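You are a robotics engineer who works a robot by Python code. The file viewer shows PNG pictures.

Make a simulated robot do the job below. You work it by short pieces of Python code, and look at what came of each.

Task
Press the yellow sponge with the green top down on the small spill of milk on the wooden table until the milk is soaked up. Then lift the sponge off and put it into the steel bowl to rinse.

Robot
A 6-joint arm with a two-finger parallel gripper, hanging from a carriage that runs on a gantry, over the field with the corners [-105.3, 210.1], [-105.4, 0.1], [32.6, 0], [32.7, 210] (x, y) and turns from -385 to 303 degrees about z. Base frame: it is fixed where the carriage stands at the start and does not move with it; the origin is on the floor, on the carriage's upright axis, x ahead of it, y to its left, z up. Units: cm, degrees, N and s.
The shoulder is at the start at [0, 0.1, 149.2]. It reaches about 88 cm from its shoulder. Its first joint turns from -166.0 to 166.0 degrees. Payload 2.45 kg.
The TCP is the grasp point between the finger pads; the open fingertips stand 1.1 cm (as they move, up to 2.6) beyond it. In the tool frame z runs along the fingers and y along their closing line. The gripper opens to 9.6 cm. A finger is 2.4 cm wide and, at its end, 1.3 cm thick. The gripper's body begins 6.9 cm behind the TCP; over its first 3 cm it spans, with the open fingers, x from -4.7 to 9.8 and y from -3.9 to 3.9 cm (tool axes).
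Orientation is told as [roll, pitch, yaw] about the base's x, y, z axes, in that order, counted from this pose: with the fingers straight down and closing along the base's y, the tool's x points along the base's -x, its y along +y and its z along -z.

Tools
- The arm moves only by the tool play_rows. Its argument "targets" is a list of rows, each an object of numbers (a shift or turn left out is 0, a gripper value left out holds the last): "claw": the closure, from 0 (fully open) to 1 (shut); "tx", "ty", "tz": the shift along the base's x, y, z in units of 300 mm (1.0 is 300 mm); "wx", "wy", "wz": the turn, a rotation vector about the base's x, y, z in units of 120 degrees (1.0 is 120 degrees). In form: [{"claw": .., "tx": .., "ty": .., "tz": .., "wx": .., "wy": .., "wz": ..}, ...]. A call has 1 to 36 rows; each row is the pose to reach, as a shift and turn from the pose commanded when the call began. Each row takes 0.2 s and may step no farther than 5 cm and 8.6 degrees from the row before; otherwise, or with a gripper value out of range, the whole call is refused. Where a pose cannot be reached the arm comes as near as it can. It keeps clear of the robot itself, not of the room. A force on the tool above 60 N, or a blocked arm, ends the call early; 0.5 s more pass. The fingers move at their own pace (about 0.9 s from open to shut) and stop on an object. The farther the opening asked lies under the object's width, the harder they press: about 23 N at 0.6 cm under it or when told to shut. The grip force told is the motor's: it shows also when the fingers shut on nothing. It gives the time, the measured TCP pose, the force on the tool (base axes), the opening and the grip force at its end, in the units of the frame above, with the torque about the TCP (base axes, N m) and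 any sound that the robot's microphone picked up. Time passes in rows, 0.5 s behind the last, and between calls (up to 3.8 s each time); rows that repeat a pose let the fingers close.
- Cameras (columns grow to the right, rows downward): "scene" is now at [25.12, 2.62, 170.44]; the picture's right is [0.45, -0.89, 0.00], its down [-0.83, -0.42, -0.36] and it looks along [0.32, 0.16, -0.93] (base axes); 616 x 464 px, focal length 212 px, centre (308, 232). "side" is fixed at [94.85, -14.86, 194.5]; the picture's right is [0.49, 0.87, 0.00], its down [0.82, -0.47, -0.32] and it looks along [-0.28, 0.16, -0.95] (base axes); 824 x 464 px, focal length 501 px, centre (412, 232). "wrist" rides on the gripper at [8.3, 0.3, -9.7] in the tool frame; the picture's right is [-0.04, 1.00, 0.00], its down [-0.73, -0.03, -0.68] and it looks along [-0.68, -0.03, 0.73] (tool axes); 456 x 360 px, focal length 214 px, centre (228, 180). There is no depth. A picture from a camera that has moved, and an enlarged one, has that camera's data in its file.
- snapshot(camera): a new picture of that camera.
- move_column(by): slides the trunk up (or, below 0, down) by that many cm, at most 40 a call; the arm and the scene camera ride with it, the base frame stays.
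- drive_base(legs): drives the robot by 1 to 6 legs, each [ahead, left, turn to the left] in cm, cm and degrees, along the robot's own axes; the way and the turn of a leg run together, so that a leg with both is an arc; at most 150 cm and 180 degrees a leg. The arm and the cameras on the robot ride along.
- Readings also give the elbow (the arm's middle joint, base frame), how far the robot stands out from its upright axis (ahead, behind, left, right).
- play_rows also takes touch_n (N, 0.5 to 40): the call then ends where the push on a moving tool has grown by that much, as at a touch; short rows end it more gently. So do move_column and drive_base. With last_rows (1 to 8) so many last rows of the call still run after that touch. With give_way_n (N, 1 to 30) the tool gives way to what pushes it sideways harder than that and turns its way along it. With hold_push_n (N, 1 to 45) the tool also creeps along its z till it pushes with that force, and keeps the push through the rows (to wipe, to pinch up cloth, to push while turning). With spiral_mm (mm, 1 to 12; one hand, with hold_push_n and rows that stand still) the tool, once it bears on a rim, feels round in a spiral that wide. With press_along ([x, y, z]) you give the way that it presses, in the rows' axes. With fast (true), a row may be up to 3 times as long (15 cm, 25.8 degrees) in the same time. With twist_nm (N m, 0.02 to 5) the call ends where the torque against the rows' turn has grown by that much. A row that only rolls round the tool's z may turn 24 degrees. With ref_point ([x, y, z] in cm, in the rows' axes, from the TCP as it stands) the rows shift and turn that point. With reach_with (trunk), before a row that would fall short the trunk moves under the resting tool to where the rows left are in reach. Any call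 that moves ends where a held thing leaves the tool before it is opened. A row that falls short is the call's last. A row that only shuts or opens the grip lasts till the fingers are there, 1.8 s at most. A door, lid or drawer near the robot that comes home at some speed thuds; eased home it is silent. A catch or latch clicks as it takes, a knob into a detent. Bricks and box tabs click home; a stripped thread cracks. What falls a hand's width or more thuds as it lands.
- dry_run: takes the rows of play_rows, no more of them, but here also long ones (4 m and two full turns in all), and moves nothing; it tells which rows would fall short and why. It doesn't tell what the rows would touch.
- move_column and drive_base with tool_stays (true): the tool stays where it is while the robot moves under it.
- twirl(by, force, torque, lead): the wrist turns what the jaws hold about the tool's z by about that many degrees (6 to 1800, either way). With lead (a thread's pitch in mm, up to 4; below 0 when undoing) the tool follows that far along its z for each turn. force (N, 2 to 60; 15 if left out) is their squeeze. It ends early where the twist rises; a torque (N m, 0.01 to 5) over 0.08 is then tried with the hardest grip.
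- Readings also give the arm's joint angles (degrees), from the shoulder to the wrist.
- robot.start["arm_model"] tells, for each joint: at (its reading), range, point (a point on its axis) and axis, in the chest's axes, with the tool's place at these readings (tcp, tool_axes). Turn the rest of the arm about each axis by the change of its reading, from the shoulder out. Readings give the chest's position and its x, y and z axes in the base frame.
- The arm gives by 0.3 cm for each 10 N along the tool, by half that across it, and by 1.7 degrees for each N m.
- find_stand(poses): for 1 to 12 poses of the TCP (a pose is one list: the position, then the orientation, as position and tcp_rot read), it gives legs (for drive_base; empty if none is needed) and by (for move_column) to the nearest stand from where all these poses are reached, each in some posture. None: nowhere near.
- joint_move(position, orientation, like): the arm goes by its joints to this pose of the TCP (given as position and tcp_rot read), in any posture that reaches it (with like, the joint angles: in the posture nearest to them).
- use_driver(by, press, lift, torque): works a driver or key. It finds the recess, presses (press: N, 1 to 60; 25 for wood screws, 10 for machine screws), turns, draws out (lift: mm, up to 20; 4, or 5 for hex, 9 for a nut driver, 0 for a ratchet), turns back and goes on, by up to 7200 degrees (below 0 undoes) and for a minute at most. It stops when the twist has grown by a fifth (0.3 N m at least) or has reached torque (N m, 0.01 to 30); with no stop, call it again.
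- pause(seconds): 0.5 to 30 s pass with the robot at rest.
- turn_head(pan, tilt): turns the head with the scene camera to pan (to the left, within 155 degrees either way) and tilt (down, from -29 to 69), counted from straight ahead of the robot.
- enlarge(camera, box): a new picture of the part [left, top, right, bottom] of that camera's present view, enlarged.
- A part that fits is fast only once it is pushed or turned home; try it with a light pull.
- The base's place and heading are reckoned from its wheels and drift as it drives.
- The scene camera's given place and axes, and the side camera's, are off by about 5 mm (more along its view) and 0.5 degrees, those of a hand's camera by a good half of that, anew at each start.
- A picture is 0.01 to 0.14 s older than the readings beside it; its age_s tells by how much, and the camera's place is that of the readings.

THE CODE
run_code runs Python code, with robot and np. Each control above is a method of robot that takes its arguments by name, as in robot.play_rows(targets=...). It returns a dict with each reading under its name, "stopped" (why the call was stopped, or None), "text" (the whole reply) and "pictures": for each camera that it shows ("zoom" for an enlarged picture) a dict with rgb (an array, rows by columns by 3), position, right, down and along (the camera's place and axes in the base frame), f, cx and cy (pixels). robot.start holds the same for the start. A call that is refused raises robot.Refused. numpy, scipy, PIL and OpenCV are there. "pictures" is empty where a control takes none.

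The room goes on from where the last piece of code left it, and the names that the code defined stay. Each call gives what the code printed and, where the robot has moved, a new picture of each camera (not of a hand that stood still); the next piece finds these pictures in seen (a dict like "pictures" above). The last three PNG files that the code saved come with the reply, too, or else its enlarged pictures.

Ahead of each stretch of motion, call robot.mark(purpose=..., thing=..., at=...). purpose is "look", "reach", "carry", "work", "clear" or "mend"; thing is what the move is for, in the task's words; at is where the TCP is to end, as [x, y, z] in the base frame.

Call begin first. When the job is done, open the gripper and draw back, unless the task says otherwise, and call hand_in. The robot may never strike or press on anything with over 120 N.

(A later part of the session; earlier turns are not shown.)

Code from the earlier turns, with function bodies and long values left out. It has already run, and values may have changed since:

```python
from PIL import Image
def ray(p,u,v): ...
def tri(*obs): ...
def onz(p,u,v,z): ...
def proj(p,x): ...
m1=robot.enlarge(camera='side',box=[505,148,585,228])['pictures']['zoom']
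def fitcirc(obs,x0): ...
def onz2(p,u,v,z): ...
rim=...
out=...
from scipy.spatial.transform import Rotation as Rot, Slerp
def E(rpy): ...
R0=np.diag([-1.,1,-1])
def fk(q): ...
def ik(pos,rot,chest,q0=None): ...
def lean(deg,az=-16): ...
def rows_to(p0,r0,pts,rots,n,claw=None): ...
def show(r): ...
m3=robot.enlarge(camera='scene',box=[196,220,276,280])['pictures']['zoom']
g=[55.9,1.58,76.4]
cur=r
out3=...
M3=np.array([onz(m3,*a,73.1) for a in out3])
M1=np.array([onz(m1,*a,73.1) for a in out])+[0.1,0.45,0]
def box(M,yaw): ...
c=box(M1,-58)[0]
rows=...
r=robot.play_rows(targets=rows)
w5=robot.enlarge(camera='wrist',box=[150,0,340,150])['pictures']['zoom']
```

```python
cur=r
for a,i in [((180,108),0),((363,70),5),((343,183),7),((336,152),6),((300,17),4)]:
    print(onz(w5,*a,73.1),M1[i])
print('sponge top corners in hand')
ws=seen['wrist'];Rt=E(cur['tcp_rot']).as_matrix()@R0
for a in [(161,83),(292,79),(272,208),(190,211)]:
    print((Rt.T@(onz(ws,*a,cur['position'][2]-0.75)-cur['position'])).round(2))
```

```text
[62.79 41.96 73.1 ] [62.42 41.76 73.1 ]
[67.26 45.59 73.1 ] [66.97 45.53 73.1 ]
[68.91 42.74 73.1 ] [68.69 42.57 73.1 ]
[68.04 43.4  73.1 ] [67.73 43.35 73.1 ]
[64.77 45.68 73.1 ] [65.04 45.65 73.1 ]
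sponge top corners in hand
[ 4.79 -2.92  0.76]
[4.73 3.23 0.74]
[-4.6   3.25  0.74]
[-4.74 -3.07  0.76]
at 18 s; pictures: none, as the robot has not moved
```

```python
pt=[65.73,42.42,76.25]
robot.mark(purpose='work',thing='sponge on the small spill of milk',at=pt)
rows=rows_to(cur['position'],E([0,0,-59]),[[65.65,41.8,80.6],[65.73,42.42,78.3],pt],[E([0,0,-59])]*3,11)
rows+=[dict(rows[-1])]*3
r=robot.play_rows(targets=rows);print(r['text'])
w6=robot.enlarge(camera='wrist',box=[110,40,350,230])['pictures']['zoom']
s6=robot.enlarge(camera='side',box=[505,148,585,228])['pictures']['zoom']
c6=robot.enlarge(camera='scene',box=[196,220,276,280])['pictures']['zoom']
```

```text
time: 21.0
position: [65.71, 42.41, 76.38]
tcp_rot: [-0.2, 0.1, -58.7]
contact_force: [-0.2, 0.1, 3.2]
mean force: [-0.28, 0.23, 4.49]
wrist_torque: [-0.01, 0.02, 0.01]
finger_gap: 5.6
gripper_force: 4.6
joint angles: [-49.1, 30.9, 0.0, 54.1, 0.2, -85.2, 108.0]
elbow: [46.12, 19.76, 104.49]
joints allow a turn about the tool's z of: [60.0, -280.0]
trunk travel left (down, up): [-28.6, 31.6]
robot x, y, heading: [32.53, 3.6, 0.1]
stands out: [38.9, 9.7, 48.8, 9.8]
chest position: [32.38, 3.67, 133.23]
chest axes: [[1.0, 0.0016, 0.0001], [-0.0016, 1.0, 0.0002], [-0.0001, -0.0002, 1.0]]
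head pan, tilt: [26.7, 68.8]
at 21 s; pictures: scene, wrist, side, 037_zoom.png, 038_zoom.png, 039_zoom.png
```

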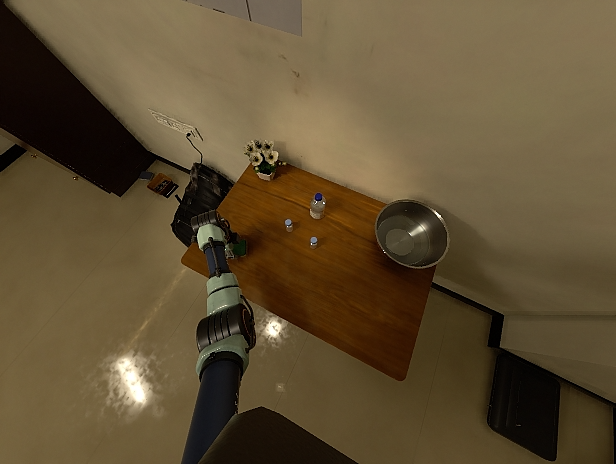

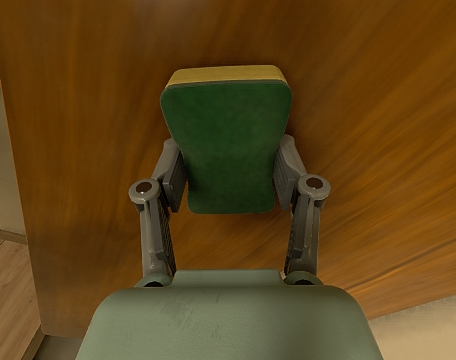

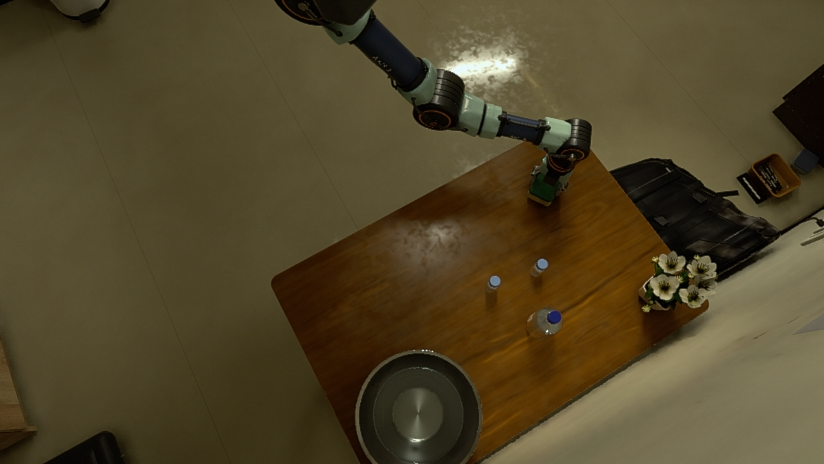

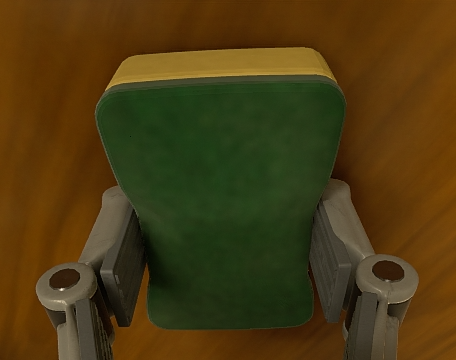

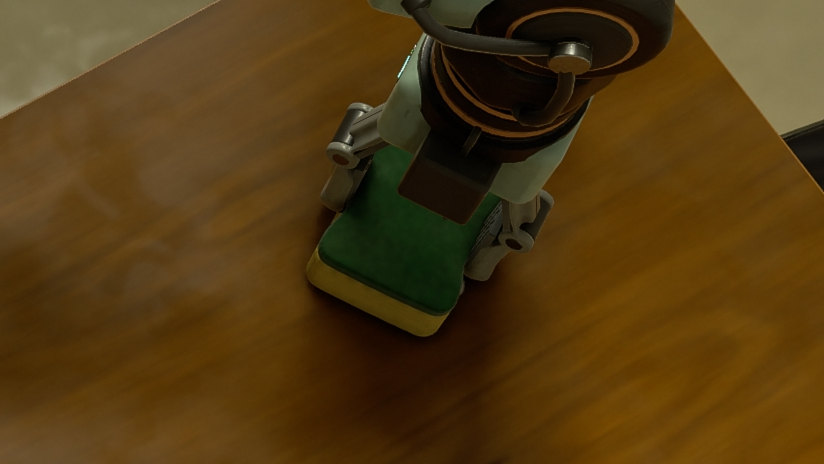

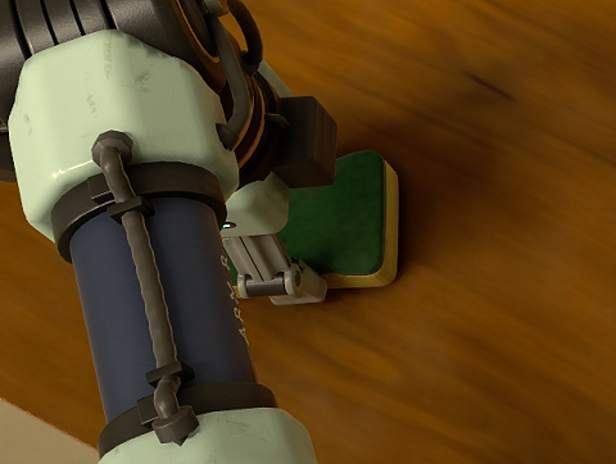

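```python
r=robot.pause(seconds=8);print(r['text'])
w7=robot.enlarge(camera='wrist',box=[110,40,350,230])['pictures']['zoom']
s7=robot.enlarge(camera='side',box=[520,168,570,218])['pictures']['zoom']
```

```text
time: 29.0
position: [65.71, 42.4, 76.38]
tcp_rot: [-0.2, 0.1, -58.7]
contact_force: [-0.7, 0.7, 5.0]
mean force: [-0.19, 0.19, 4.2]
wrist_torque: [0.03, -0.02, 0.02]
finger_gap: 5.6
gripper_force: 4.6
joint angles: [-49.1, 30.9, 0.0, 54.2, 0.2, -85.2, 108.0]
elbow: [46.22, 19.78, 104.52]
trunk travel left (down, up): [-28.6, 31.6]
robot x, y, heading: [32.53, 3.6, 0.1]
stands out: [38.9, 9.7, 48.8, 9.8]
chest position: [32.38, 3.67, 133.23]
chest axes: [[1.0, 0.0015, 0.0001], [-0.0015, 1.0, 0.0002], [-0.0001, -0.0002, 1.0]]
head pan, tilt: [26.7, 68.8]
at 29 s; pictures: scene, wrist, side, 042_zoom.png, 043_zoom.png
```

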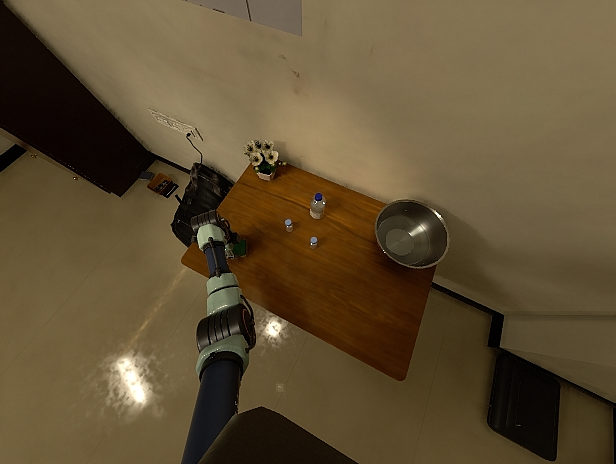

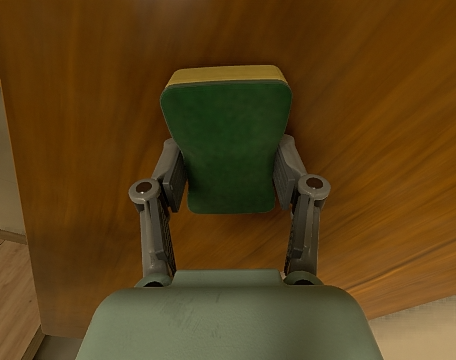

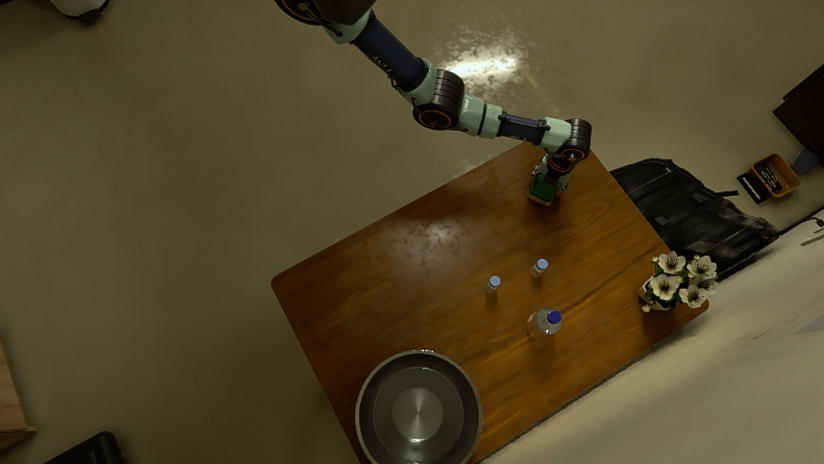

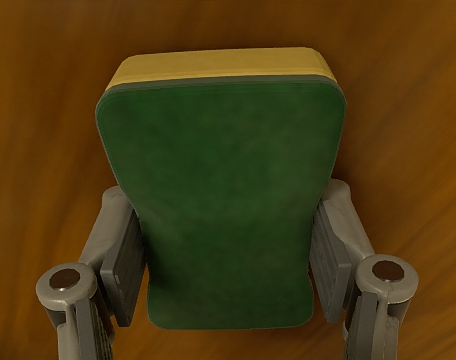

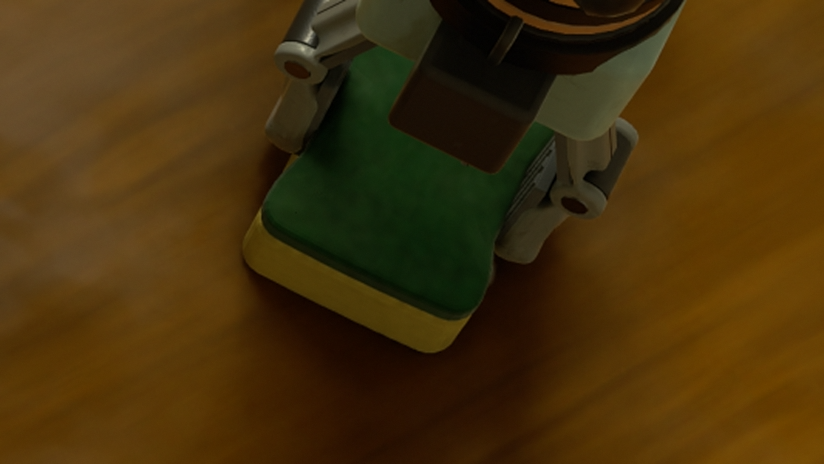

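```python
cur=r
robot.mark(purpose='carry',thing='yellow sponge with the green top',at=[67.0,34.5,84])
ease=[dict(tz=z/30) for z in(0.1,0.2,0.3,0.45,0.6)]
p0=np.array(pt)+[0,0,0.6]
rows=rows_to(p0,E([0,0,-59]),[[65.8,42.0,80],[67.0,34.5,84]],[E([0,0,-59])]*2,7)
for x in rows: x['tz']+=0.6/30
r=robot.play_rows(targets=ease+rows);show(r)
w8=robot.enlarge(camera='wrist',box=[150,0,340,150])['pictures']['zoom']
s8=robot.enlarge(camera='side',box=[505,148,585,228])['pictures']['zoom']
c8=robot.enlarge(camera='scene',box=[196,220,276,280])['pictures']['zoom']
print([proj(p,[65.8,42.45,73.1]) for p in(w8,s8,c8)])
```

```text
stopped None; time 31.8; position [66.85, 34.47, 83.75]; tcp_rot [-0.2, 0.2, -58.7]; contact_force [-0.8, -0.1, 0.3]; wrist_torque [0.01, 0.02, 0.0]; finger_gap 5.56; gripper_force 3.4; joint angles [-41.6, 20.9, 0.0, 84.3, 0.2, -105.4, 100.6]; robot x, y, heading [32.53, 3.6, 0.1]; chest position [32.37, 3.64, 133.23]; 
[array([286. ,  -8.9]), array([420.7, 229.3]), array([311.5, 234.2])]
at 32 s; pictures: scene, wrist, side, 046_zoom.png, 047_zoom.png, 048_zoom.png
```

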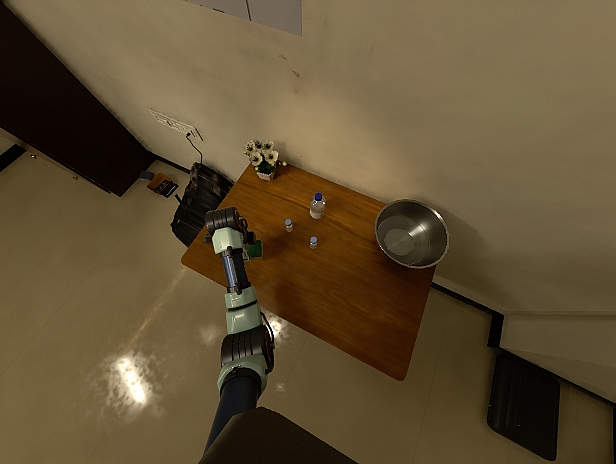

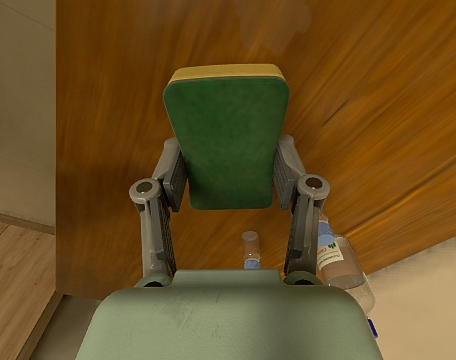

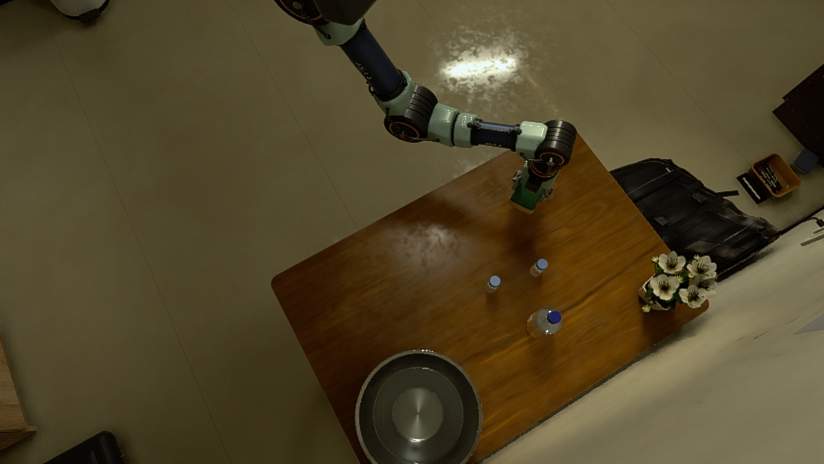

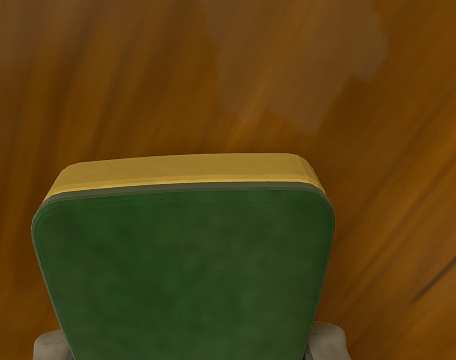

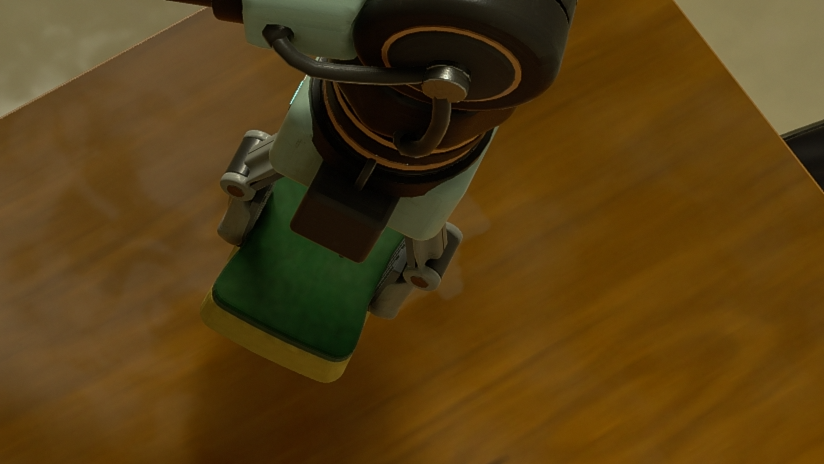

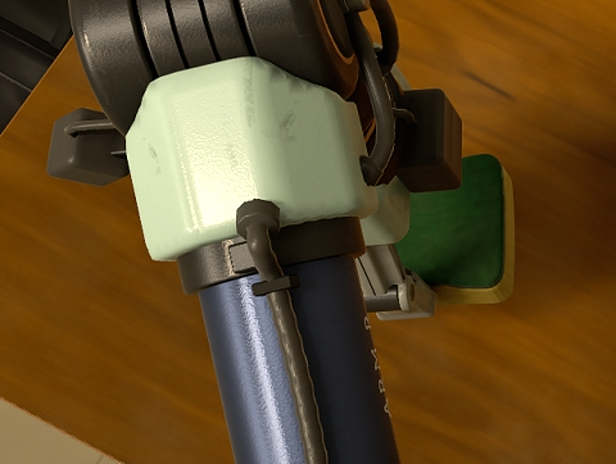

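```python
a=w8['rgb'].astype(float)
print('mark',a[40:80,270:330].mean((0,1)),'wood',a[40:80,150:200].mean((0,1)),a[90:130,360:410].mean((0,1)),'milk',w5['rgb'][60:120,240:310].mean((0,1)))
Image.fromarray(np.clip((a[:170,:,2]-0)*5,0,255).astype('uint8')).resize((912,340)).save('blue.png')
cur=r
b4=robot.enlarge(camera='scene',box=[360,194,464,274])['pictures']['zoom']
Image.fromarray(b4['rgb']).save('bowl.png')
Y=E([0,0,-59])
pts=[[70.5,17,87.2],[78,1,91.5],[87.5,-9,93],[96.3,-14.0,91.5]]
rots=[lean(d)*Y for d in(7,13,16,17)]
rows=rows_to(cur['position'],Y,pts,rots,22)
print(robot.dry_run(targets=rows)['text'])
ch=np.array(cur['chest position'])
for x in rows[3::3]:
    p=np.array(cur['position'])+30*np.array([x['tx'],x['ty'],x['tz']]);R=Rot.from_rotvec(120*np.array([x['wx'],x['wy'],x['wz']]),degrees=True)*Y
    print(p.round(1),ik(p,R,ch))
Rt=rots[-1].as_matrix()@R0
print(np.array([Rt@[x,y,3.65] for x in(-4.7,4.7) for y in(-3.25,3.25)]).round(1),np.array([Rt@[0,y,2.35] for y in(-4,4)]).round(1))
```

```text
mark [108.38833333  68.62958333  20.82916667] wood [96.389  56.4305  8.1245] [97.9965 55.154   3.853 ] milk [145.63214286 131.00214286 103.98761905]
every row is in reach
[67.6 29.3 84.7] (array([ -37.,   16.,    0.,   94.,   -2., -108.,   95.]), 0.0, array([ 43.,  12., 100.]))
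[69.5 20.4 86.4] (array([ -26.,   10.,    0.,  104.,   -4., -111.,   84.]), 0.0, array([41.,  8., 99.]))
[73.2  9.7 89.2] (array([ -11.,   10.,    0.,  110.,   -5., -111.,   68.]), 0.0, array([42.,  5., 99.]))
[79.1 -0.6 91.8] (array([   4.,   17.,    0.,  104.,   -3., -108.,   54.]), 0.0, array([ 46.,   3., 101.]))
[86.9 -8.5 93. ] (array([  12.,   30.,    0.,   86.,   -1., -100.,   47.]), 0.0, array([ 53.,  -1., 104.]))
[ 93.5 -12.7  92.2] (array([ 15.,  42.,   0.,  62.,  -0., -87.,  44.]), 0.0, array([ 58.,  -3., 109.]))
[ 96.3 -14.   91.5] (array([ 15.,  49.,   0.,  47.,  -0., -79.,  44.]), 0.0, array([ 61.,  -4., 113.]))
[[ 0.6 -6.  -3.1]
 [ 6.  -2.6 -1.8]
 [-3.9  2.  -5.1]
 [ 1.4  5.4 -3.8]] [[-2.7 -2.3 -3. ]
 [ 4.   1.9 -1.4]]
at 32 s; pictures: scene, wrist, side, blue.png, bowl.png
```

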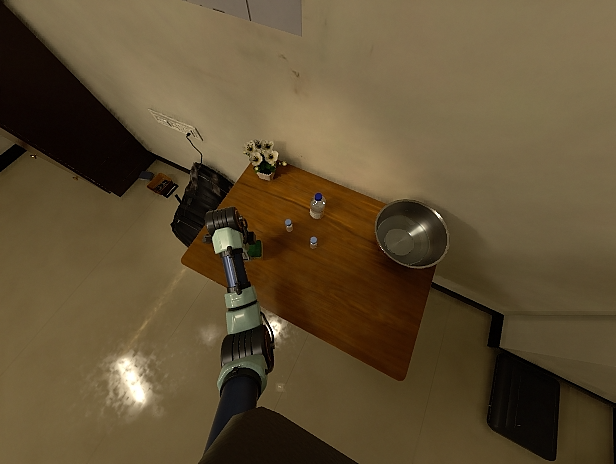

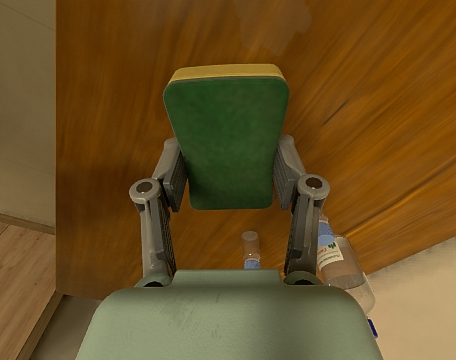

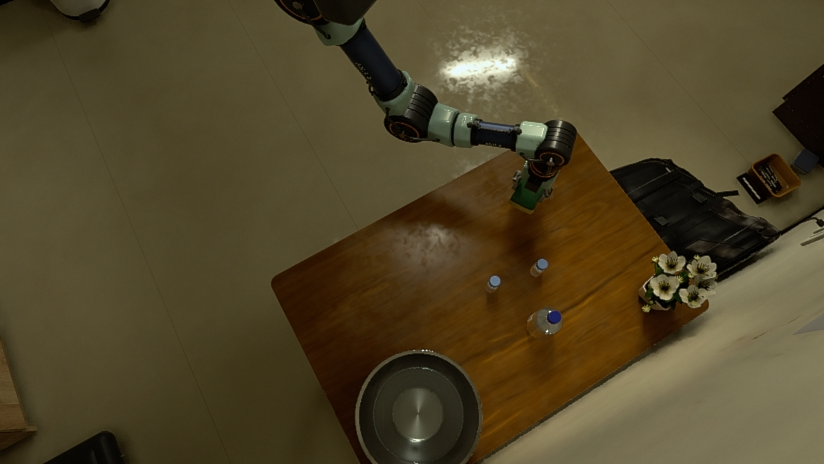

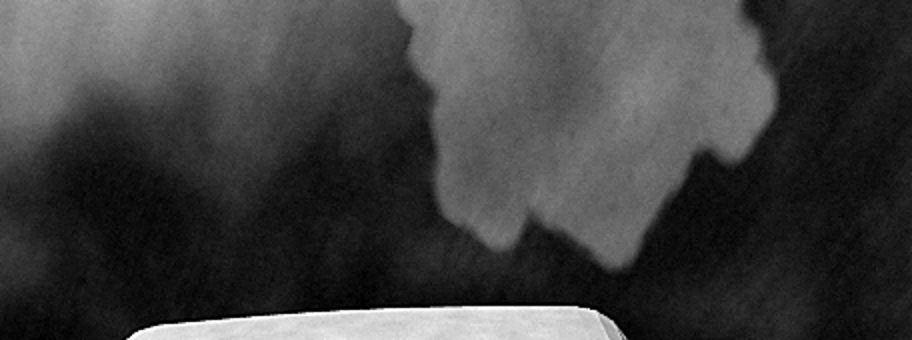

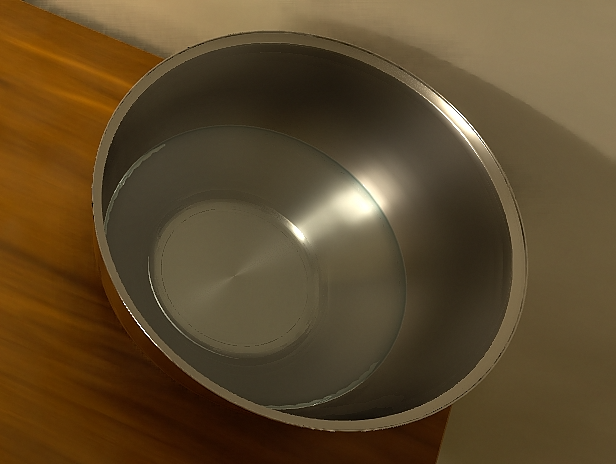

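```python
robot.mark(purpose='carry',thing='sponge into the steel bowl',at=[96.3,-14.0,80.0])
r=robot.play_rows(targets=rows);show(r)
s9=robot.enlarge(camera='side',box=[505,148,585,228])['pictures']['zoom']
c9=robot.enlarge(camera='scene',box=[196,220,276,280])['pictures']['zoom']
b9=robot.enlarge(camera='side',box=[330,334,510,464])['pictures']['zoom']
```

```text
stopped None; time 36.7; position [96.44, -13.94, 91.58]; tcp_rot [11.6, -12.3, -60.4]; contact_force [0.6, 0.5, -0.8]; wrist_torque [0.01, 0.02, -0.05]; finger_gap 5.56; gripper_force 3.4; joint angles [15.4, 50.1, 0.0, 45.8, -0.3, -79.0, 43.8]; robot x, y, heading [32.53, 3.6, 0.1]; chest position [32.36, 3.65, 133.23];
at 37 s; pictures: scene, wrist, side, 054_zoom.png, 055_zoom.png, 056_zoom.png
```

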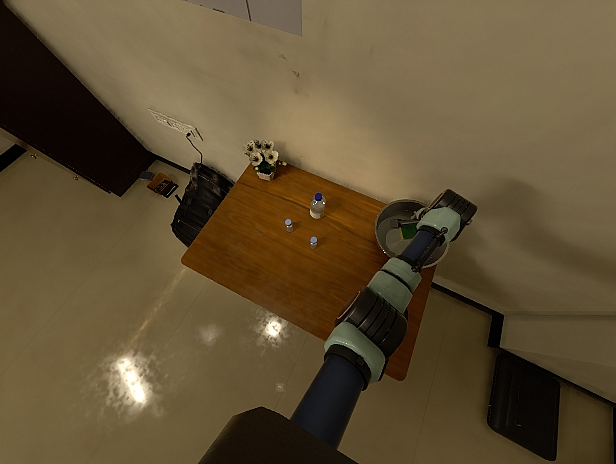

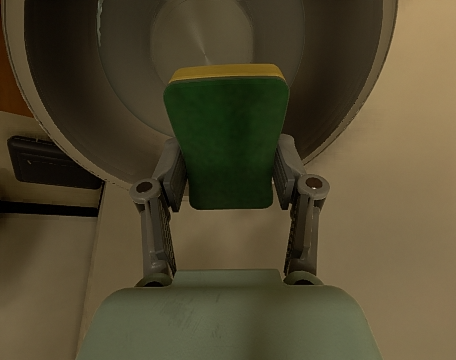

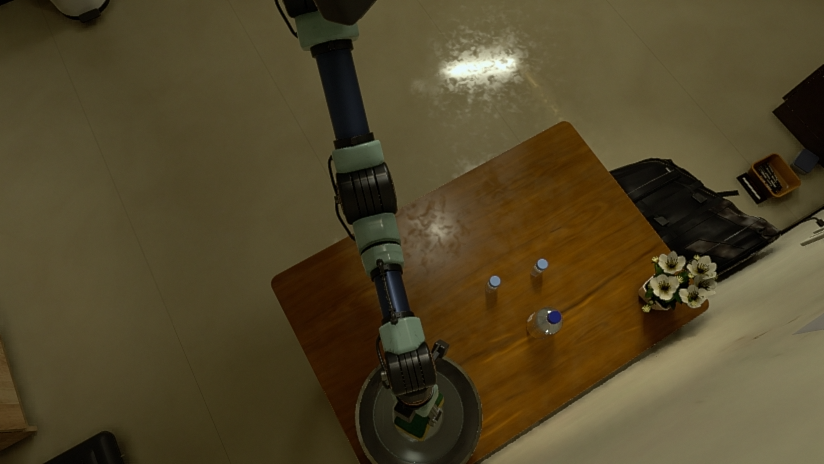

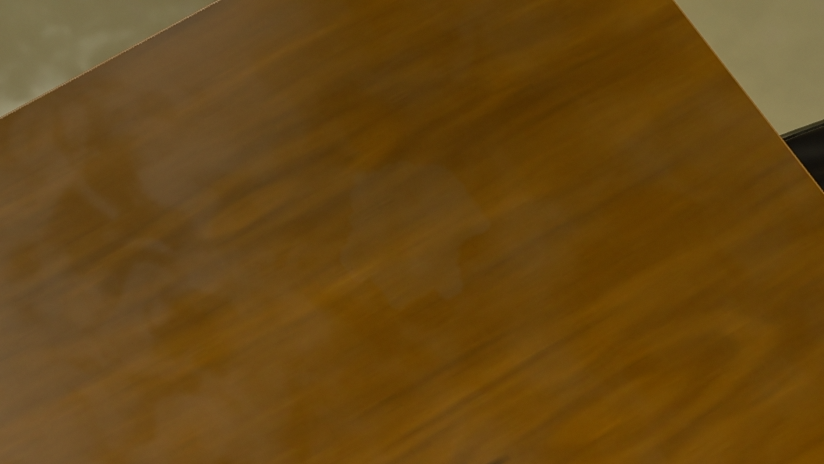

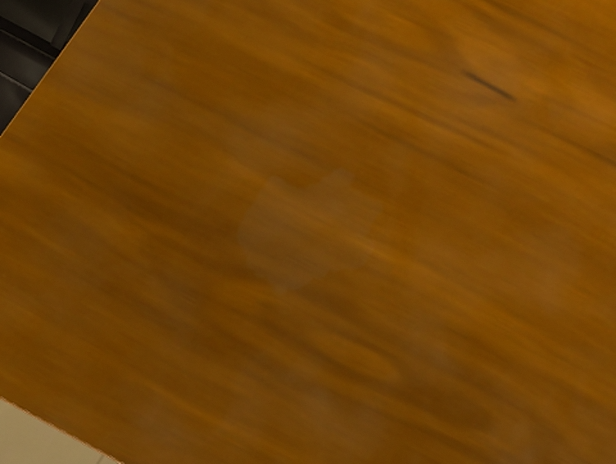

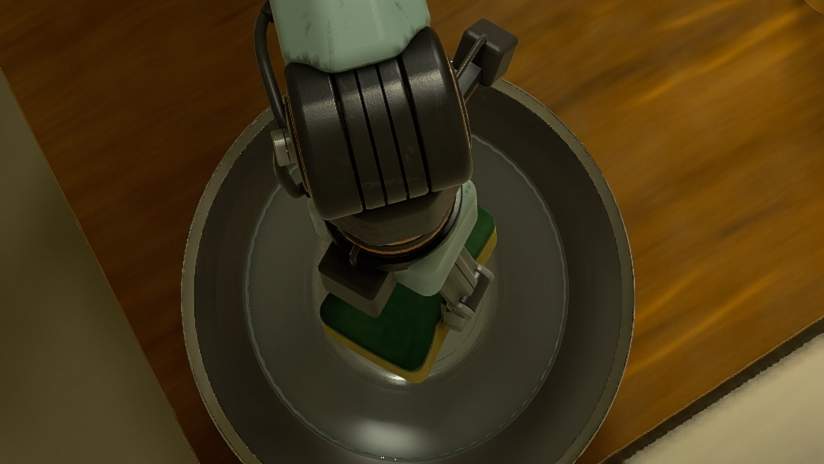

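```python
cur=r;ws=seen['wrist']
rimw=[(ws,3,30),(ws,30,107),(ws,66,153),(ws,110,183),(ws,398,5),(ws,385,62),(ws,357,115),(ws,320,153)]
rim4=[(b4,280,31),(b4,92,190),(b4,527,262),(b4,362,431),(b4,150,358),(b4,450,104),(b4,480,376),(b4,150,70)]
print(fitcirc(rimw+rim4+rim,[98,-14,85,13]))
Rc=rots[-1]
def clear(p,R):
    Rt=R.as_matrix()@R0
    B=np.array([[x,y,z] for x in np.linspace(-4.7,9.8,16) for y in np.linspace(-3.9,3.9,9) for z in(-6.9,-8.4,-9.9)])
    W=B@Rt.T+p;rr=np.linalg.norm(W[:,:2]-[97.9,-14.5],axis=1)
    body=np.hypot(np.maximum(0,np.abs(rr-12.6)-0.45),np.maximum(0,W[:,2]-85.3)).min()
    Sg=np.array([[x,y,3.65] for x in(-4.7,4.7) for y in(-3.25,3.25)])@Rt.T+p
    F=np.array([[x,y,z] for x in(-1.2,1.2) for y,z in((-5.4,1.8),(5.4,1.8))])@Rt.T+p
    f=lambda A:[(round(float(np.linalg.norm(a[:2]-[97.9,-14.5])),1),round(float(a[2]),1)) for a in A]
    return round(float(body),1),f(Sg),f(F)
for p,R in [([96.4,-14,83.6],Rc),([96.4,-14,80.3],Rc),([96.4,-15.5,80.3],lean(17)*E([0,0,-80])),([96.4,-15.8,80.3],lean(17)*E([0,0,-90])),([96.4,-15.5,80.3],lean(17)*E([0,0,-100]))]:
    print(p,clear(np.array(p),R),ik(np.array(p),R,ch-[0,0,8]))
```

```text
(array([ 97.84, -14.4 ,  85.19,  13.03]), array([-0.12, -0.06,  0.12,  0.29, -0.2 , -0.1 ,  0.1 ,  0.06,  0.17,
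        0.08, -0.24, -0.28,  0.68, -0.06, -0.5 ,  0.25, -0.11,  0.48,
       -0.51,  0.16, -0.45,  0.74,  0.01,  0.27,  0.17, -0.26, -0.29,
        0.07, -0.05, -0.45]))
[96.4, -14, 83.6] (2.1, [(5.6, 80.5), (5.0, 81.8), (6.0, 78.5), (5.9, 79.8)], [(6.0, 81.1), (4.6, 83.2), (6.2, 80.5), (5.1, 82.7)]) (array([ 15.,  50.,   0.,  47.,  -0., -79.,  44.]), 0.0, array([ 61.,  -4., 105.]))
[96.4, -14, 80.3] (0.0, [(5.6, 77.2), (5.0, 78.5), (6.0, 75.2), (5.9, 76.5)], [(6.0, 77.8), (4.6, 79.9), (6.2, 77.2), (5.1, 79.4)]) (array([ 15.,  50.,   0.,  39.,  -0., -72.,  44.]), 0.0, array([ 61.,  -4., 105.]))
[96.4, -15.5, 80.3] (0.1, [(7.1, 76.6), (6.3, 78.3), (5.1, 75.4), (4.3, 77.1)], [(6.8, 77.3), (4.5, 80.2), (6.4, 77.0), (4.1, 79.8)]) (array([ 17.,  52.,   0.,  36.,   0., -71.,  63.]), 0.0, array([ 61.,  -5., 106.]))
[96.4, -15.8, 80.3] (0.7, [(7.3, 76.3), (6.8, 78.1), (4.7, 75.5), (4.1, 77.3)], [(6.8, 77.2), (4.9, 80.2), (6.2, 77.0), (4.2, 80.0)]) (array([ 17.,  52.,   0.,  35.,   0., -71.,  73.]), 0.0, array([ 61.,  -5., 106.]))
[96.4, -15.5, 80.3] (1.0, [(6.9, 76.0), (6.7, 77.9), (4.7, 75.7), (4.4, 77.6)], [(6.5, 77.0), (5.0, 80.2), (5.9, 77.0), (4.4, 80.1)]) (array([ 17.,  52.,   0.,  36.,   0., -71.,  83.]), 0.0, array([ 61.,  -5., 106.]))
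at 37 s; pictures: none, as the robot has not moved
```

```python
for p,l,y in [([97.4,-16,80.8],17,-80),([97.4,-16,80.8],17,-90),([97.2,-16,80.8],16,-85),([97.6,-16,81],17,-85),([97.4,-16.2,81.2],16,-75)]:
    R=lean(l)*E([0,0,y]);sl=Slerp([0,1],Rot.concatenate([Rc,R]))
    print(p,l,y,clear(np.array(p),R),ik(np.array(p),R,ch-[0,0,8.3]),[clear(np.array([96.44,-13.94,83.3])*(1-t)+t*np.array(p),sl(t))[0] for t in(0,.25,.5,.75)])
```

```text
[97.4, -16, 80.8] 17 -80 (1.1, [(7.2, 77.1), (7.2, 78.8), (4.0, 75.9), (4.5, 77.6)], [(6.2, 77.8), (5.6, 80.7), (5.5, 77.5), (5.0, 80.3)]) (array([ 17.,  56.,   0.,  28.,   0., -68.,  63.]), 0.0, array([ 63.,  -6., 108.])) [1.8, 1.2, 0.7, 0.5]
[97.4, -16, 80.8] 17 -90 (1.5, [(7.0, 76.8), (7.4, 78.6), (3.8, 76.0), (4.7, 77.8)], [(5.9, 77.7), (5.9, 80.7), (5.2, 77.5), (5.2, 80.5)]) (array([ 17.,  56.,   0.,  28.,   0., -68.,  73.]), 0.0, array([ 63.,  -6., 108.])) [1.8, 1.3, 0.9, 0.8]
[97.2, -16, 80.8] 16 -85 (1.2, [(7.2, 76.9), (7.2, 78.6), (4.1, 76.0), (4.4, 77.7)], [(6.3, 77.8), (5.6, 80.6), (5.6, 77.6), (4.9, 80.3)]) (array([ 17.,  57.,   0.,  27.,   0., -68.,  68.]), 0.0, array([ 63.,  -6., 109.])) [1.8, 1.3, 0.9, 0.7]
[97.6, -16, 81] 17 -85 (1.4, [(7.1, 77.1), (7.4, 78.9), (3.7, 76.1), (4.7, 77.9)], [(5.9, 77.9), (5.9, 80.9), (5.1, 77.7), (5.3, 80.6)]) (array([ 17.,  57.,   0.,  27.,   0., -67.,  68.]), 0.0, array([ 63.,  -6., 109.])) [1.8, 1.3, 0.9, 0.8]
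[97.4, -16.2, 81.2] 16 -75 (1.2, [(7.5, 77.6), (7.3, 79.1), (4.1, 76.3), (4.2, 77.8)], [(6.5, 78.4), (5.5, 80.9), (5.8, 78.0), (4.8, 80.6)]) (array([ 17.,  58.,   0.,  25.,   0., -68.,  58.]), 0.0, array([ 63.,  -6., 110.])) [1.8, 1.3, 1.0, 0.7]
at 37 s; pictures: none, as the robot has not moved
```

```python
Rr=lean(17)*E([0,0,-89])
robot.mark(purpose='carry',thing='sponge into the steel bowl',at=[97.3,-16,80.8])
rows=rows_to(cur['position'],Rc,[[97.3,-16,89.0]],[Rr],6)
d=robot.dry_run(targets=rows)['text'];print(d)
if d.startswith('every'):
    r=robot.play_rows(targets=rows);show(r)
    if r['stopped'] is None:
        r=robot.move_column(by=round(80.8-r['position'][2],1),touch_n=4);print(r['text'])
b10=robot.enlarge(camera='side',box=[330,334,510,464])['pictures']['zoom']
b11=robot.enlarge(camera='scene',box=[360,180,480,270])['pictures']['zoom']
```

```text
every row is in reach
stopped None; time 38.1; position [97.23, -16.03, 89.04]; tcp_rot [16.4, -4.9, -89.7]; contact_force [0.3, 0.9, 0.5]; wrist_torque [0.02, -0.03, 0.02]; finger_gap 5.56; gripper_force 3.1; joint angles [17.0, 55.9, 0.0, 29.2, 0.1, -67.9, 72.2]; robot x, y, heading [32.53, 3.6, 0.1]; chest position [32.36, 3.65, 133.23]; 
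time: 43.6
position: [97.22, -15.97, 80.67]
tcp_rot: [16.4, -5.0, -89.6]
contact_force: [0.5, -0.3, -0.6]
wrist_torque: [-0.01, 0.0, 0.02]
finger_gap: 5.56
gripper_force: 2.8
joint angles: [17.0, 56.1, 0.0, 28.5, 0.1, -67.4, 72.0]
elbow: [62.48, -5.56, 108.54]
trunk travel left (down, up): [-20.4, 39.8]
robot x, y, heading: [32.53, 3.6, 0.1]
stands out: [69.5, 9.4, 13.0, 23.8]
chest position: [32.28, 3.71, 125.21]
chest axes: [[1.0, 0.0015, 0.0], [-0.0015, 1.0, 0.0], [0.0, 0.0, 1.0]]
head pan, tilt: [26.7, 68.8]
at 44 s; pictures: scene, wrist, side, 061_zoom.png, 062_zoom.png
```

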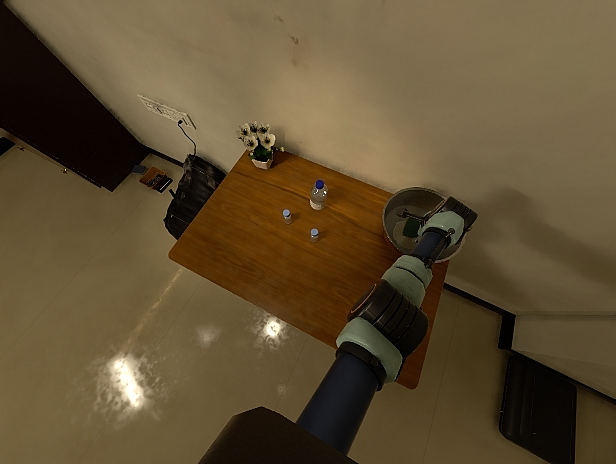

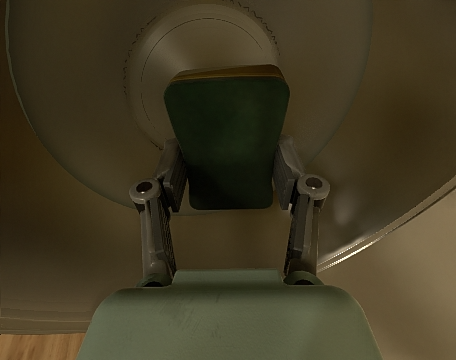

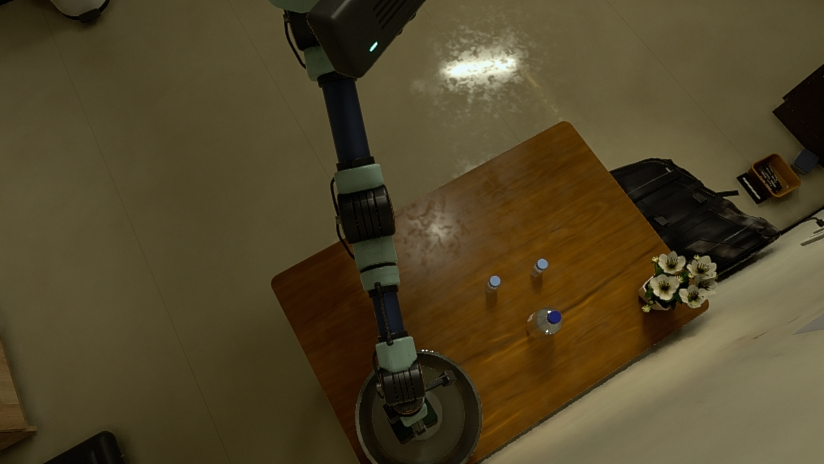

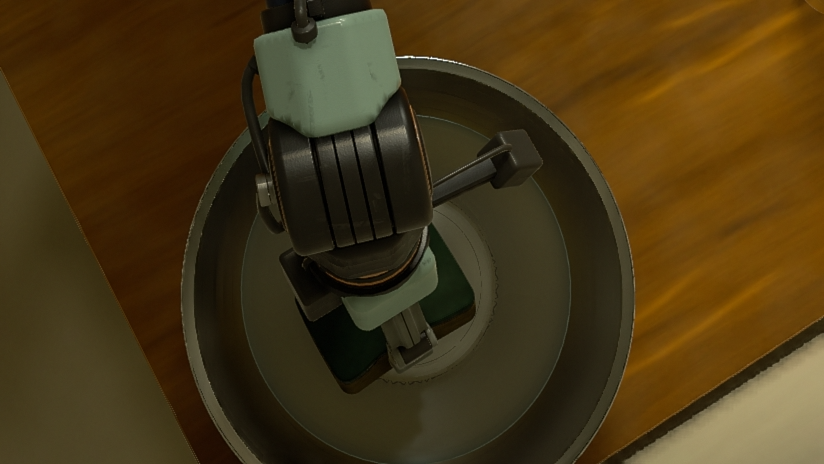

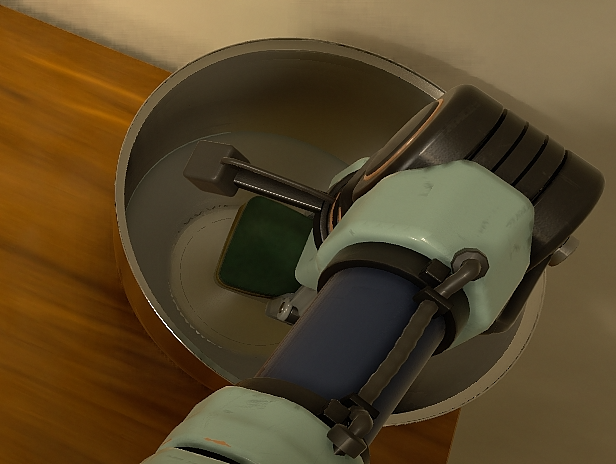

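```python
cur=r
end=[88.5,-13.5,97]
rows=[dict(claw=0.0)]+rows_to(cur['position'],Rr,[[96.6,-15.9,88.5],end],[Rr,Rr],9,claw=0)
d=robot.dry_run(targets=rows)['text'];print(d)
if d.startswith('every'):
    robot.mark(purpose='clear',thing='sponge in the steel bowl',at=end)
    r=robot.play_rows(targets=rows);print(r['text'])
    b12=robot.enlarge(camera='side',box=[330,334,510,464])['pictures']['zoom']
    b13=robot.enlarge(camera='scene',box=[360,180,480,270])['pictures']['zoom']
    b14=robot.enlarge(camera='side',box=[380,120,730,350])['pictures']['zoom']
```

```text
every row is in reach
time: 46.4
position: [88.45, -13.39, 97.05]
tcp_rot: [16.4, -5.0, -89.6]
contact_force: [-1.1, 0.9, -0.4]
wrist_torque: [-0.02, 0.01, -0.03]
finger_gap: 9.54
gripper_force: 0.0
joint angles: [17.1, 42.5, 0.0, 87.6, 0.2, -113.0, 72.0]
elbow: [58.11, -4.02, 101.63]
joints allow a turn about the tool's z of: [100.0, -240.0]
trunk travel left (down, up): [-20.4, 39.8]
robot x, y, heading: [32.53, 3.6, 0.1]
stands out: [62.2, 9.4, 13.0, 21.3]
chest position: [32.27, 3.7, 125.21]
chest axes: [[1.0, 0.0015, -0.0001], [-0.0015, 1.0, 0.0], [0.0001, 0.0, 1.0]]
head pan, tilt: [26.7, 68.8]
at 47 s; pictures: scene, wrist, side, 066_zoom.png, 067_zoom.png, 068_zoom.png
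```

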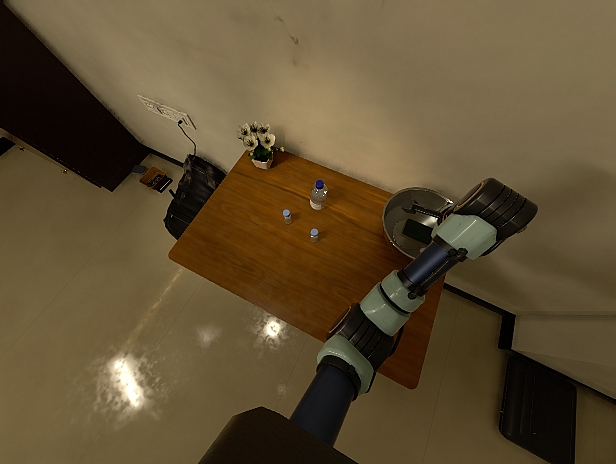

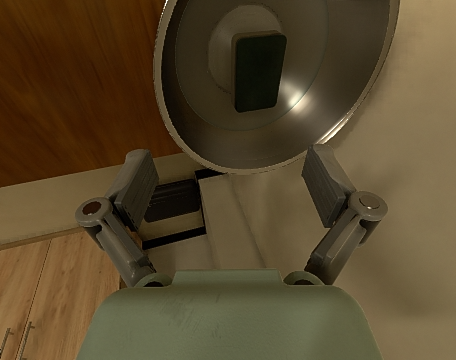

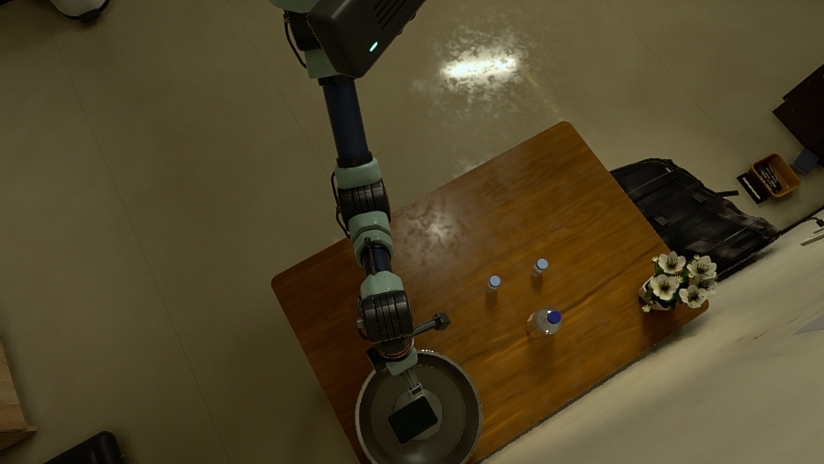

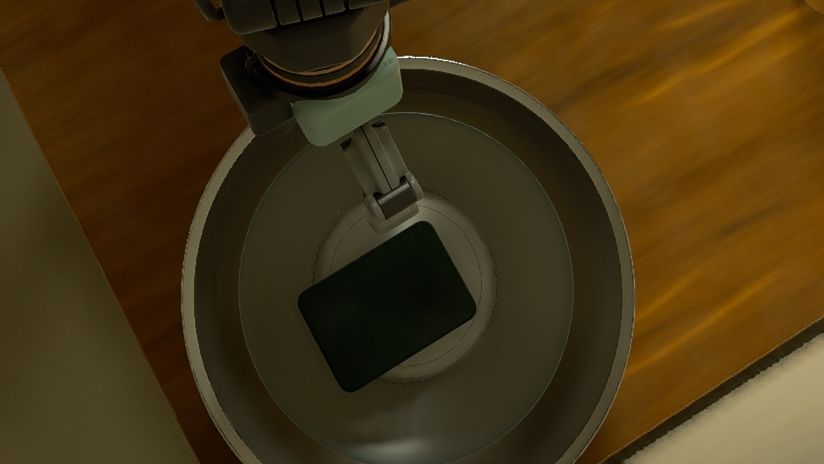

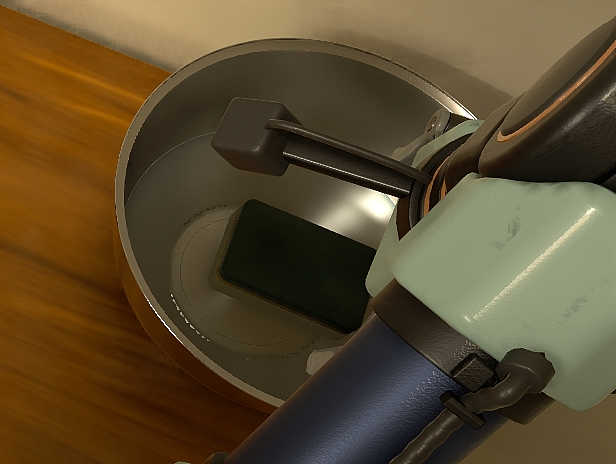

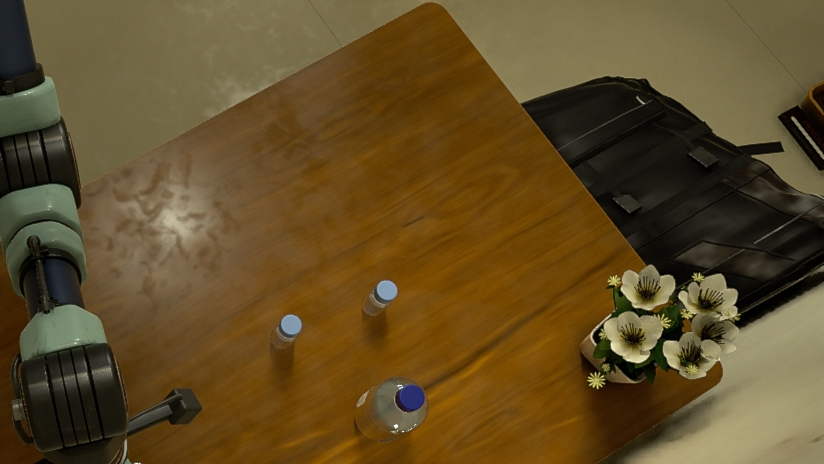

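Request:
hand_in()

```text
Handed in.
```

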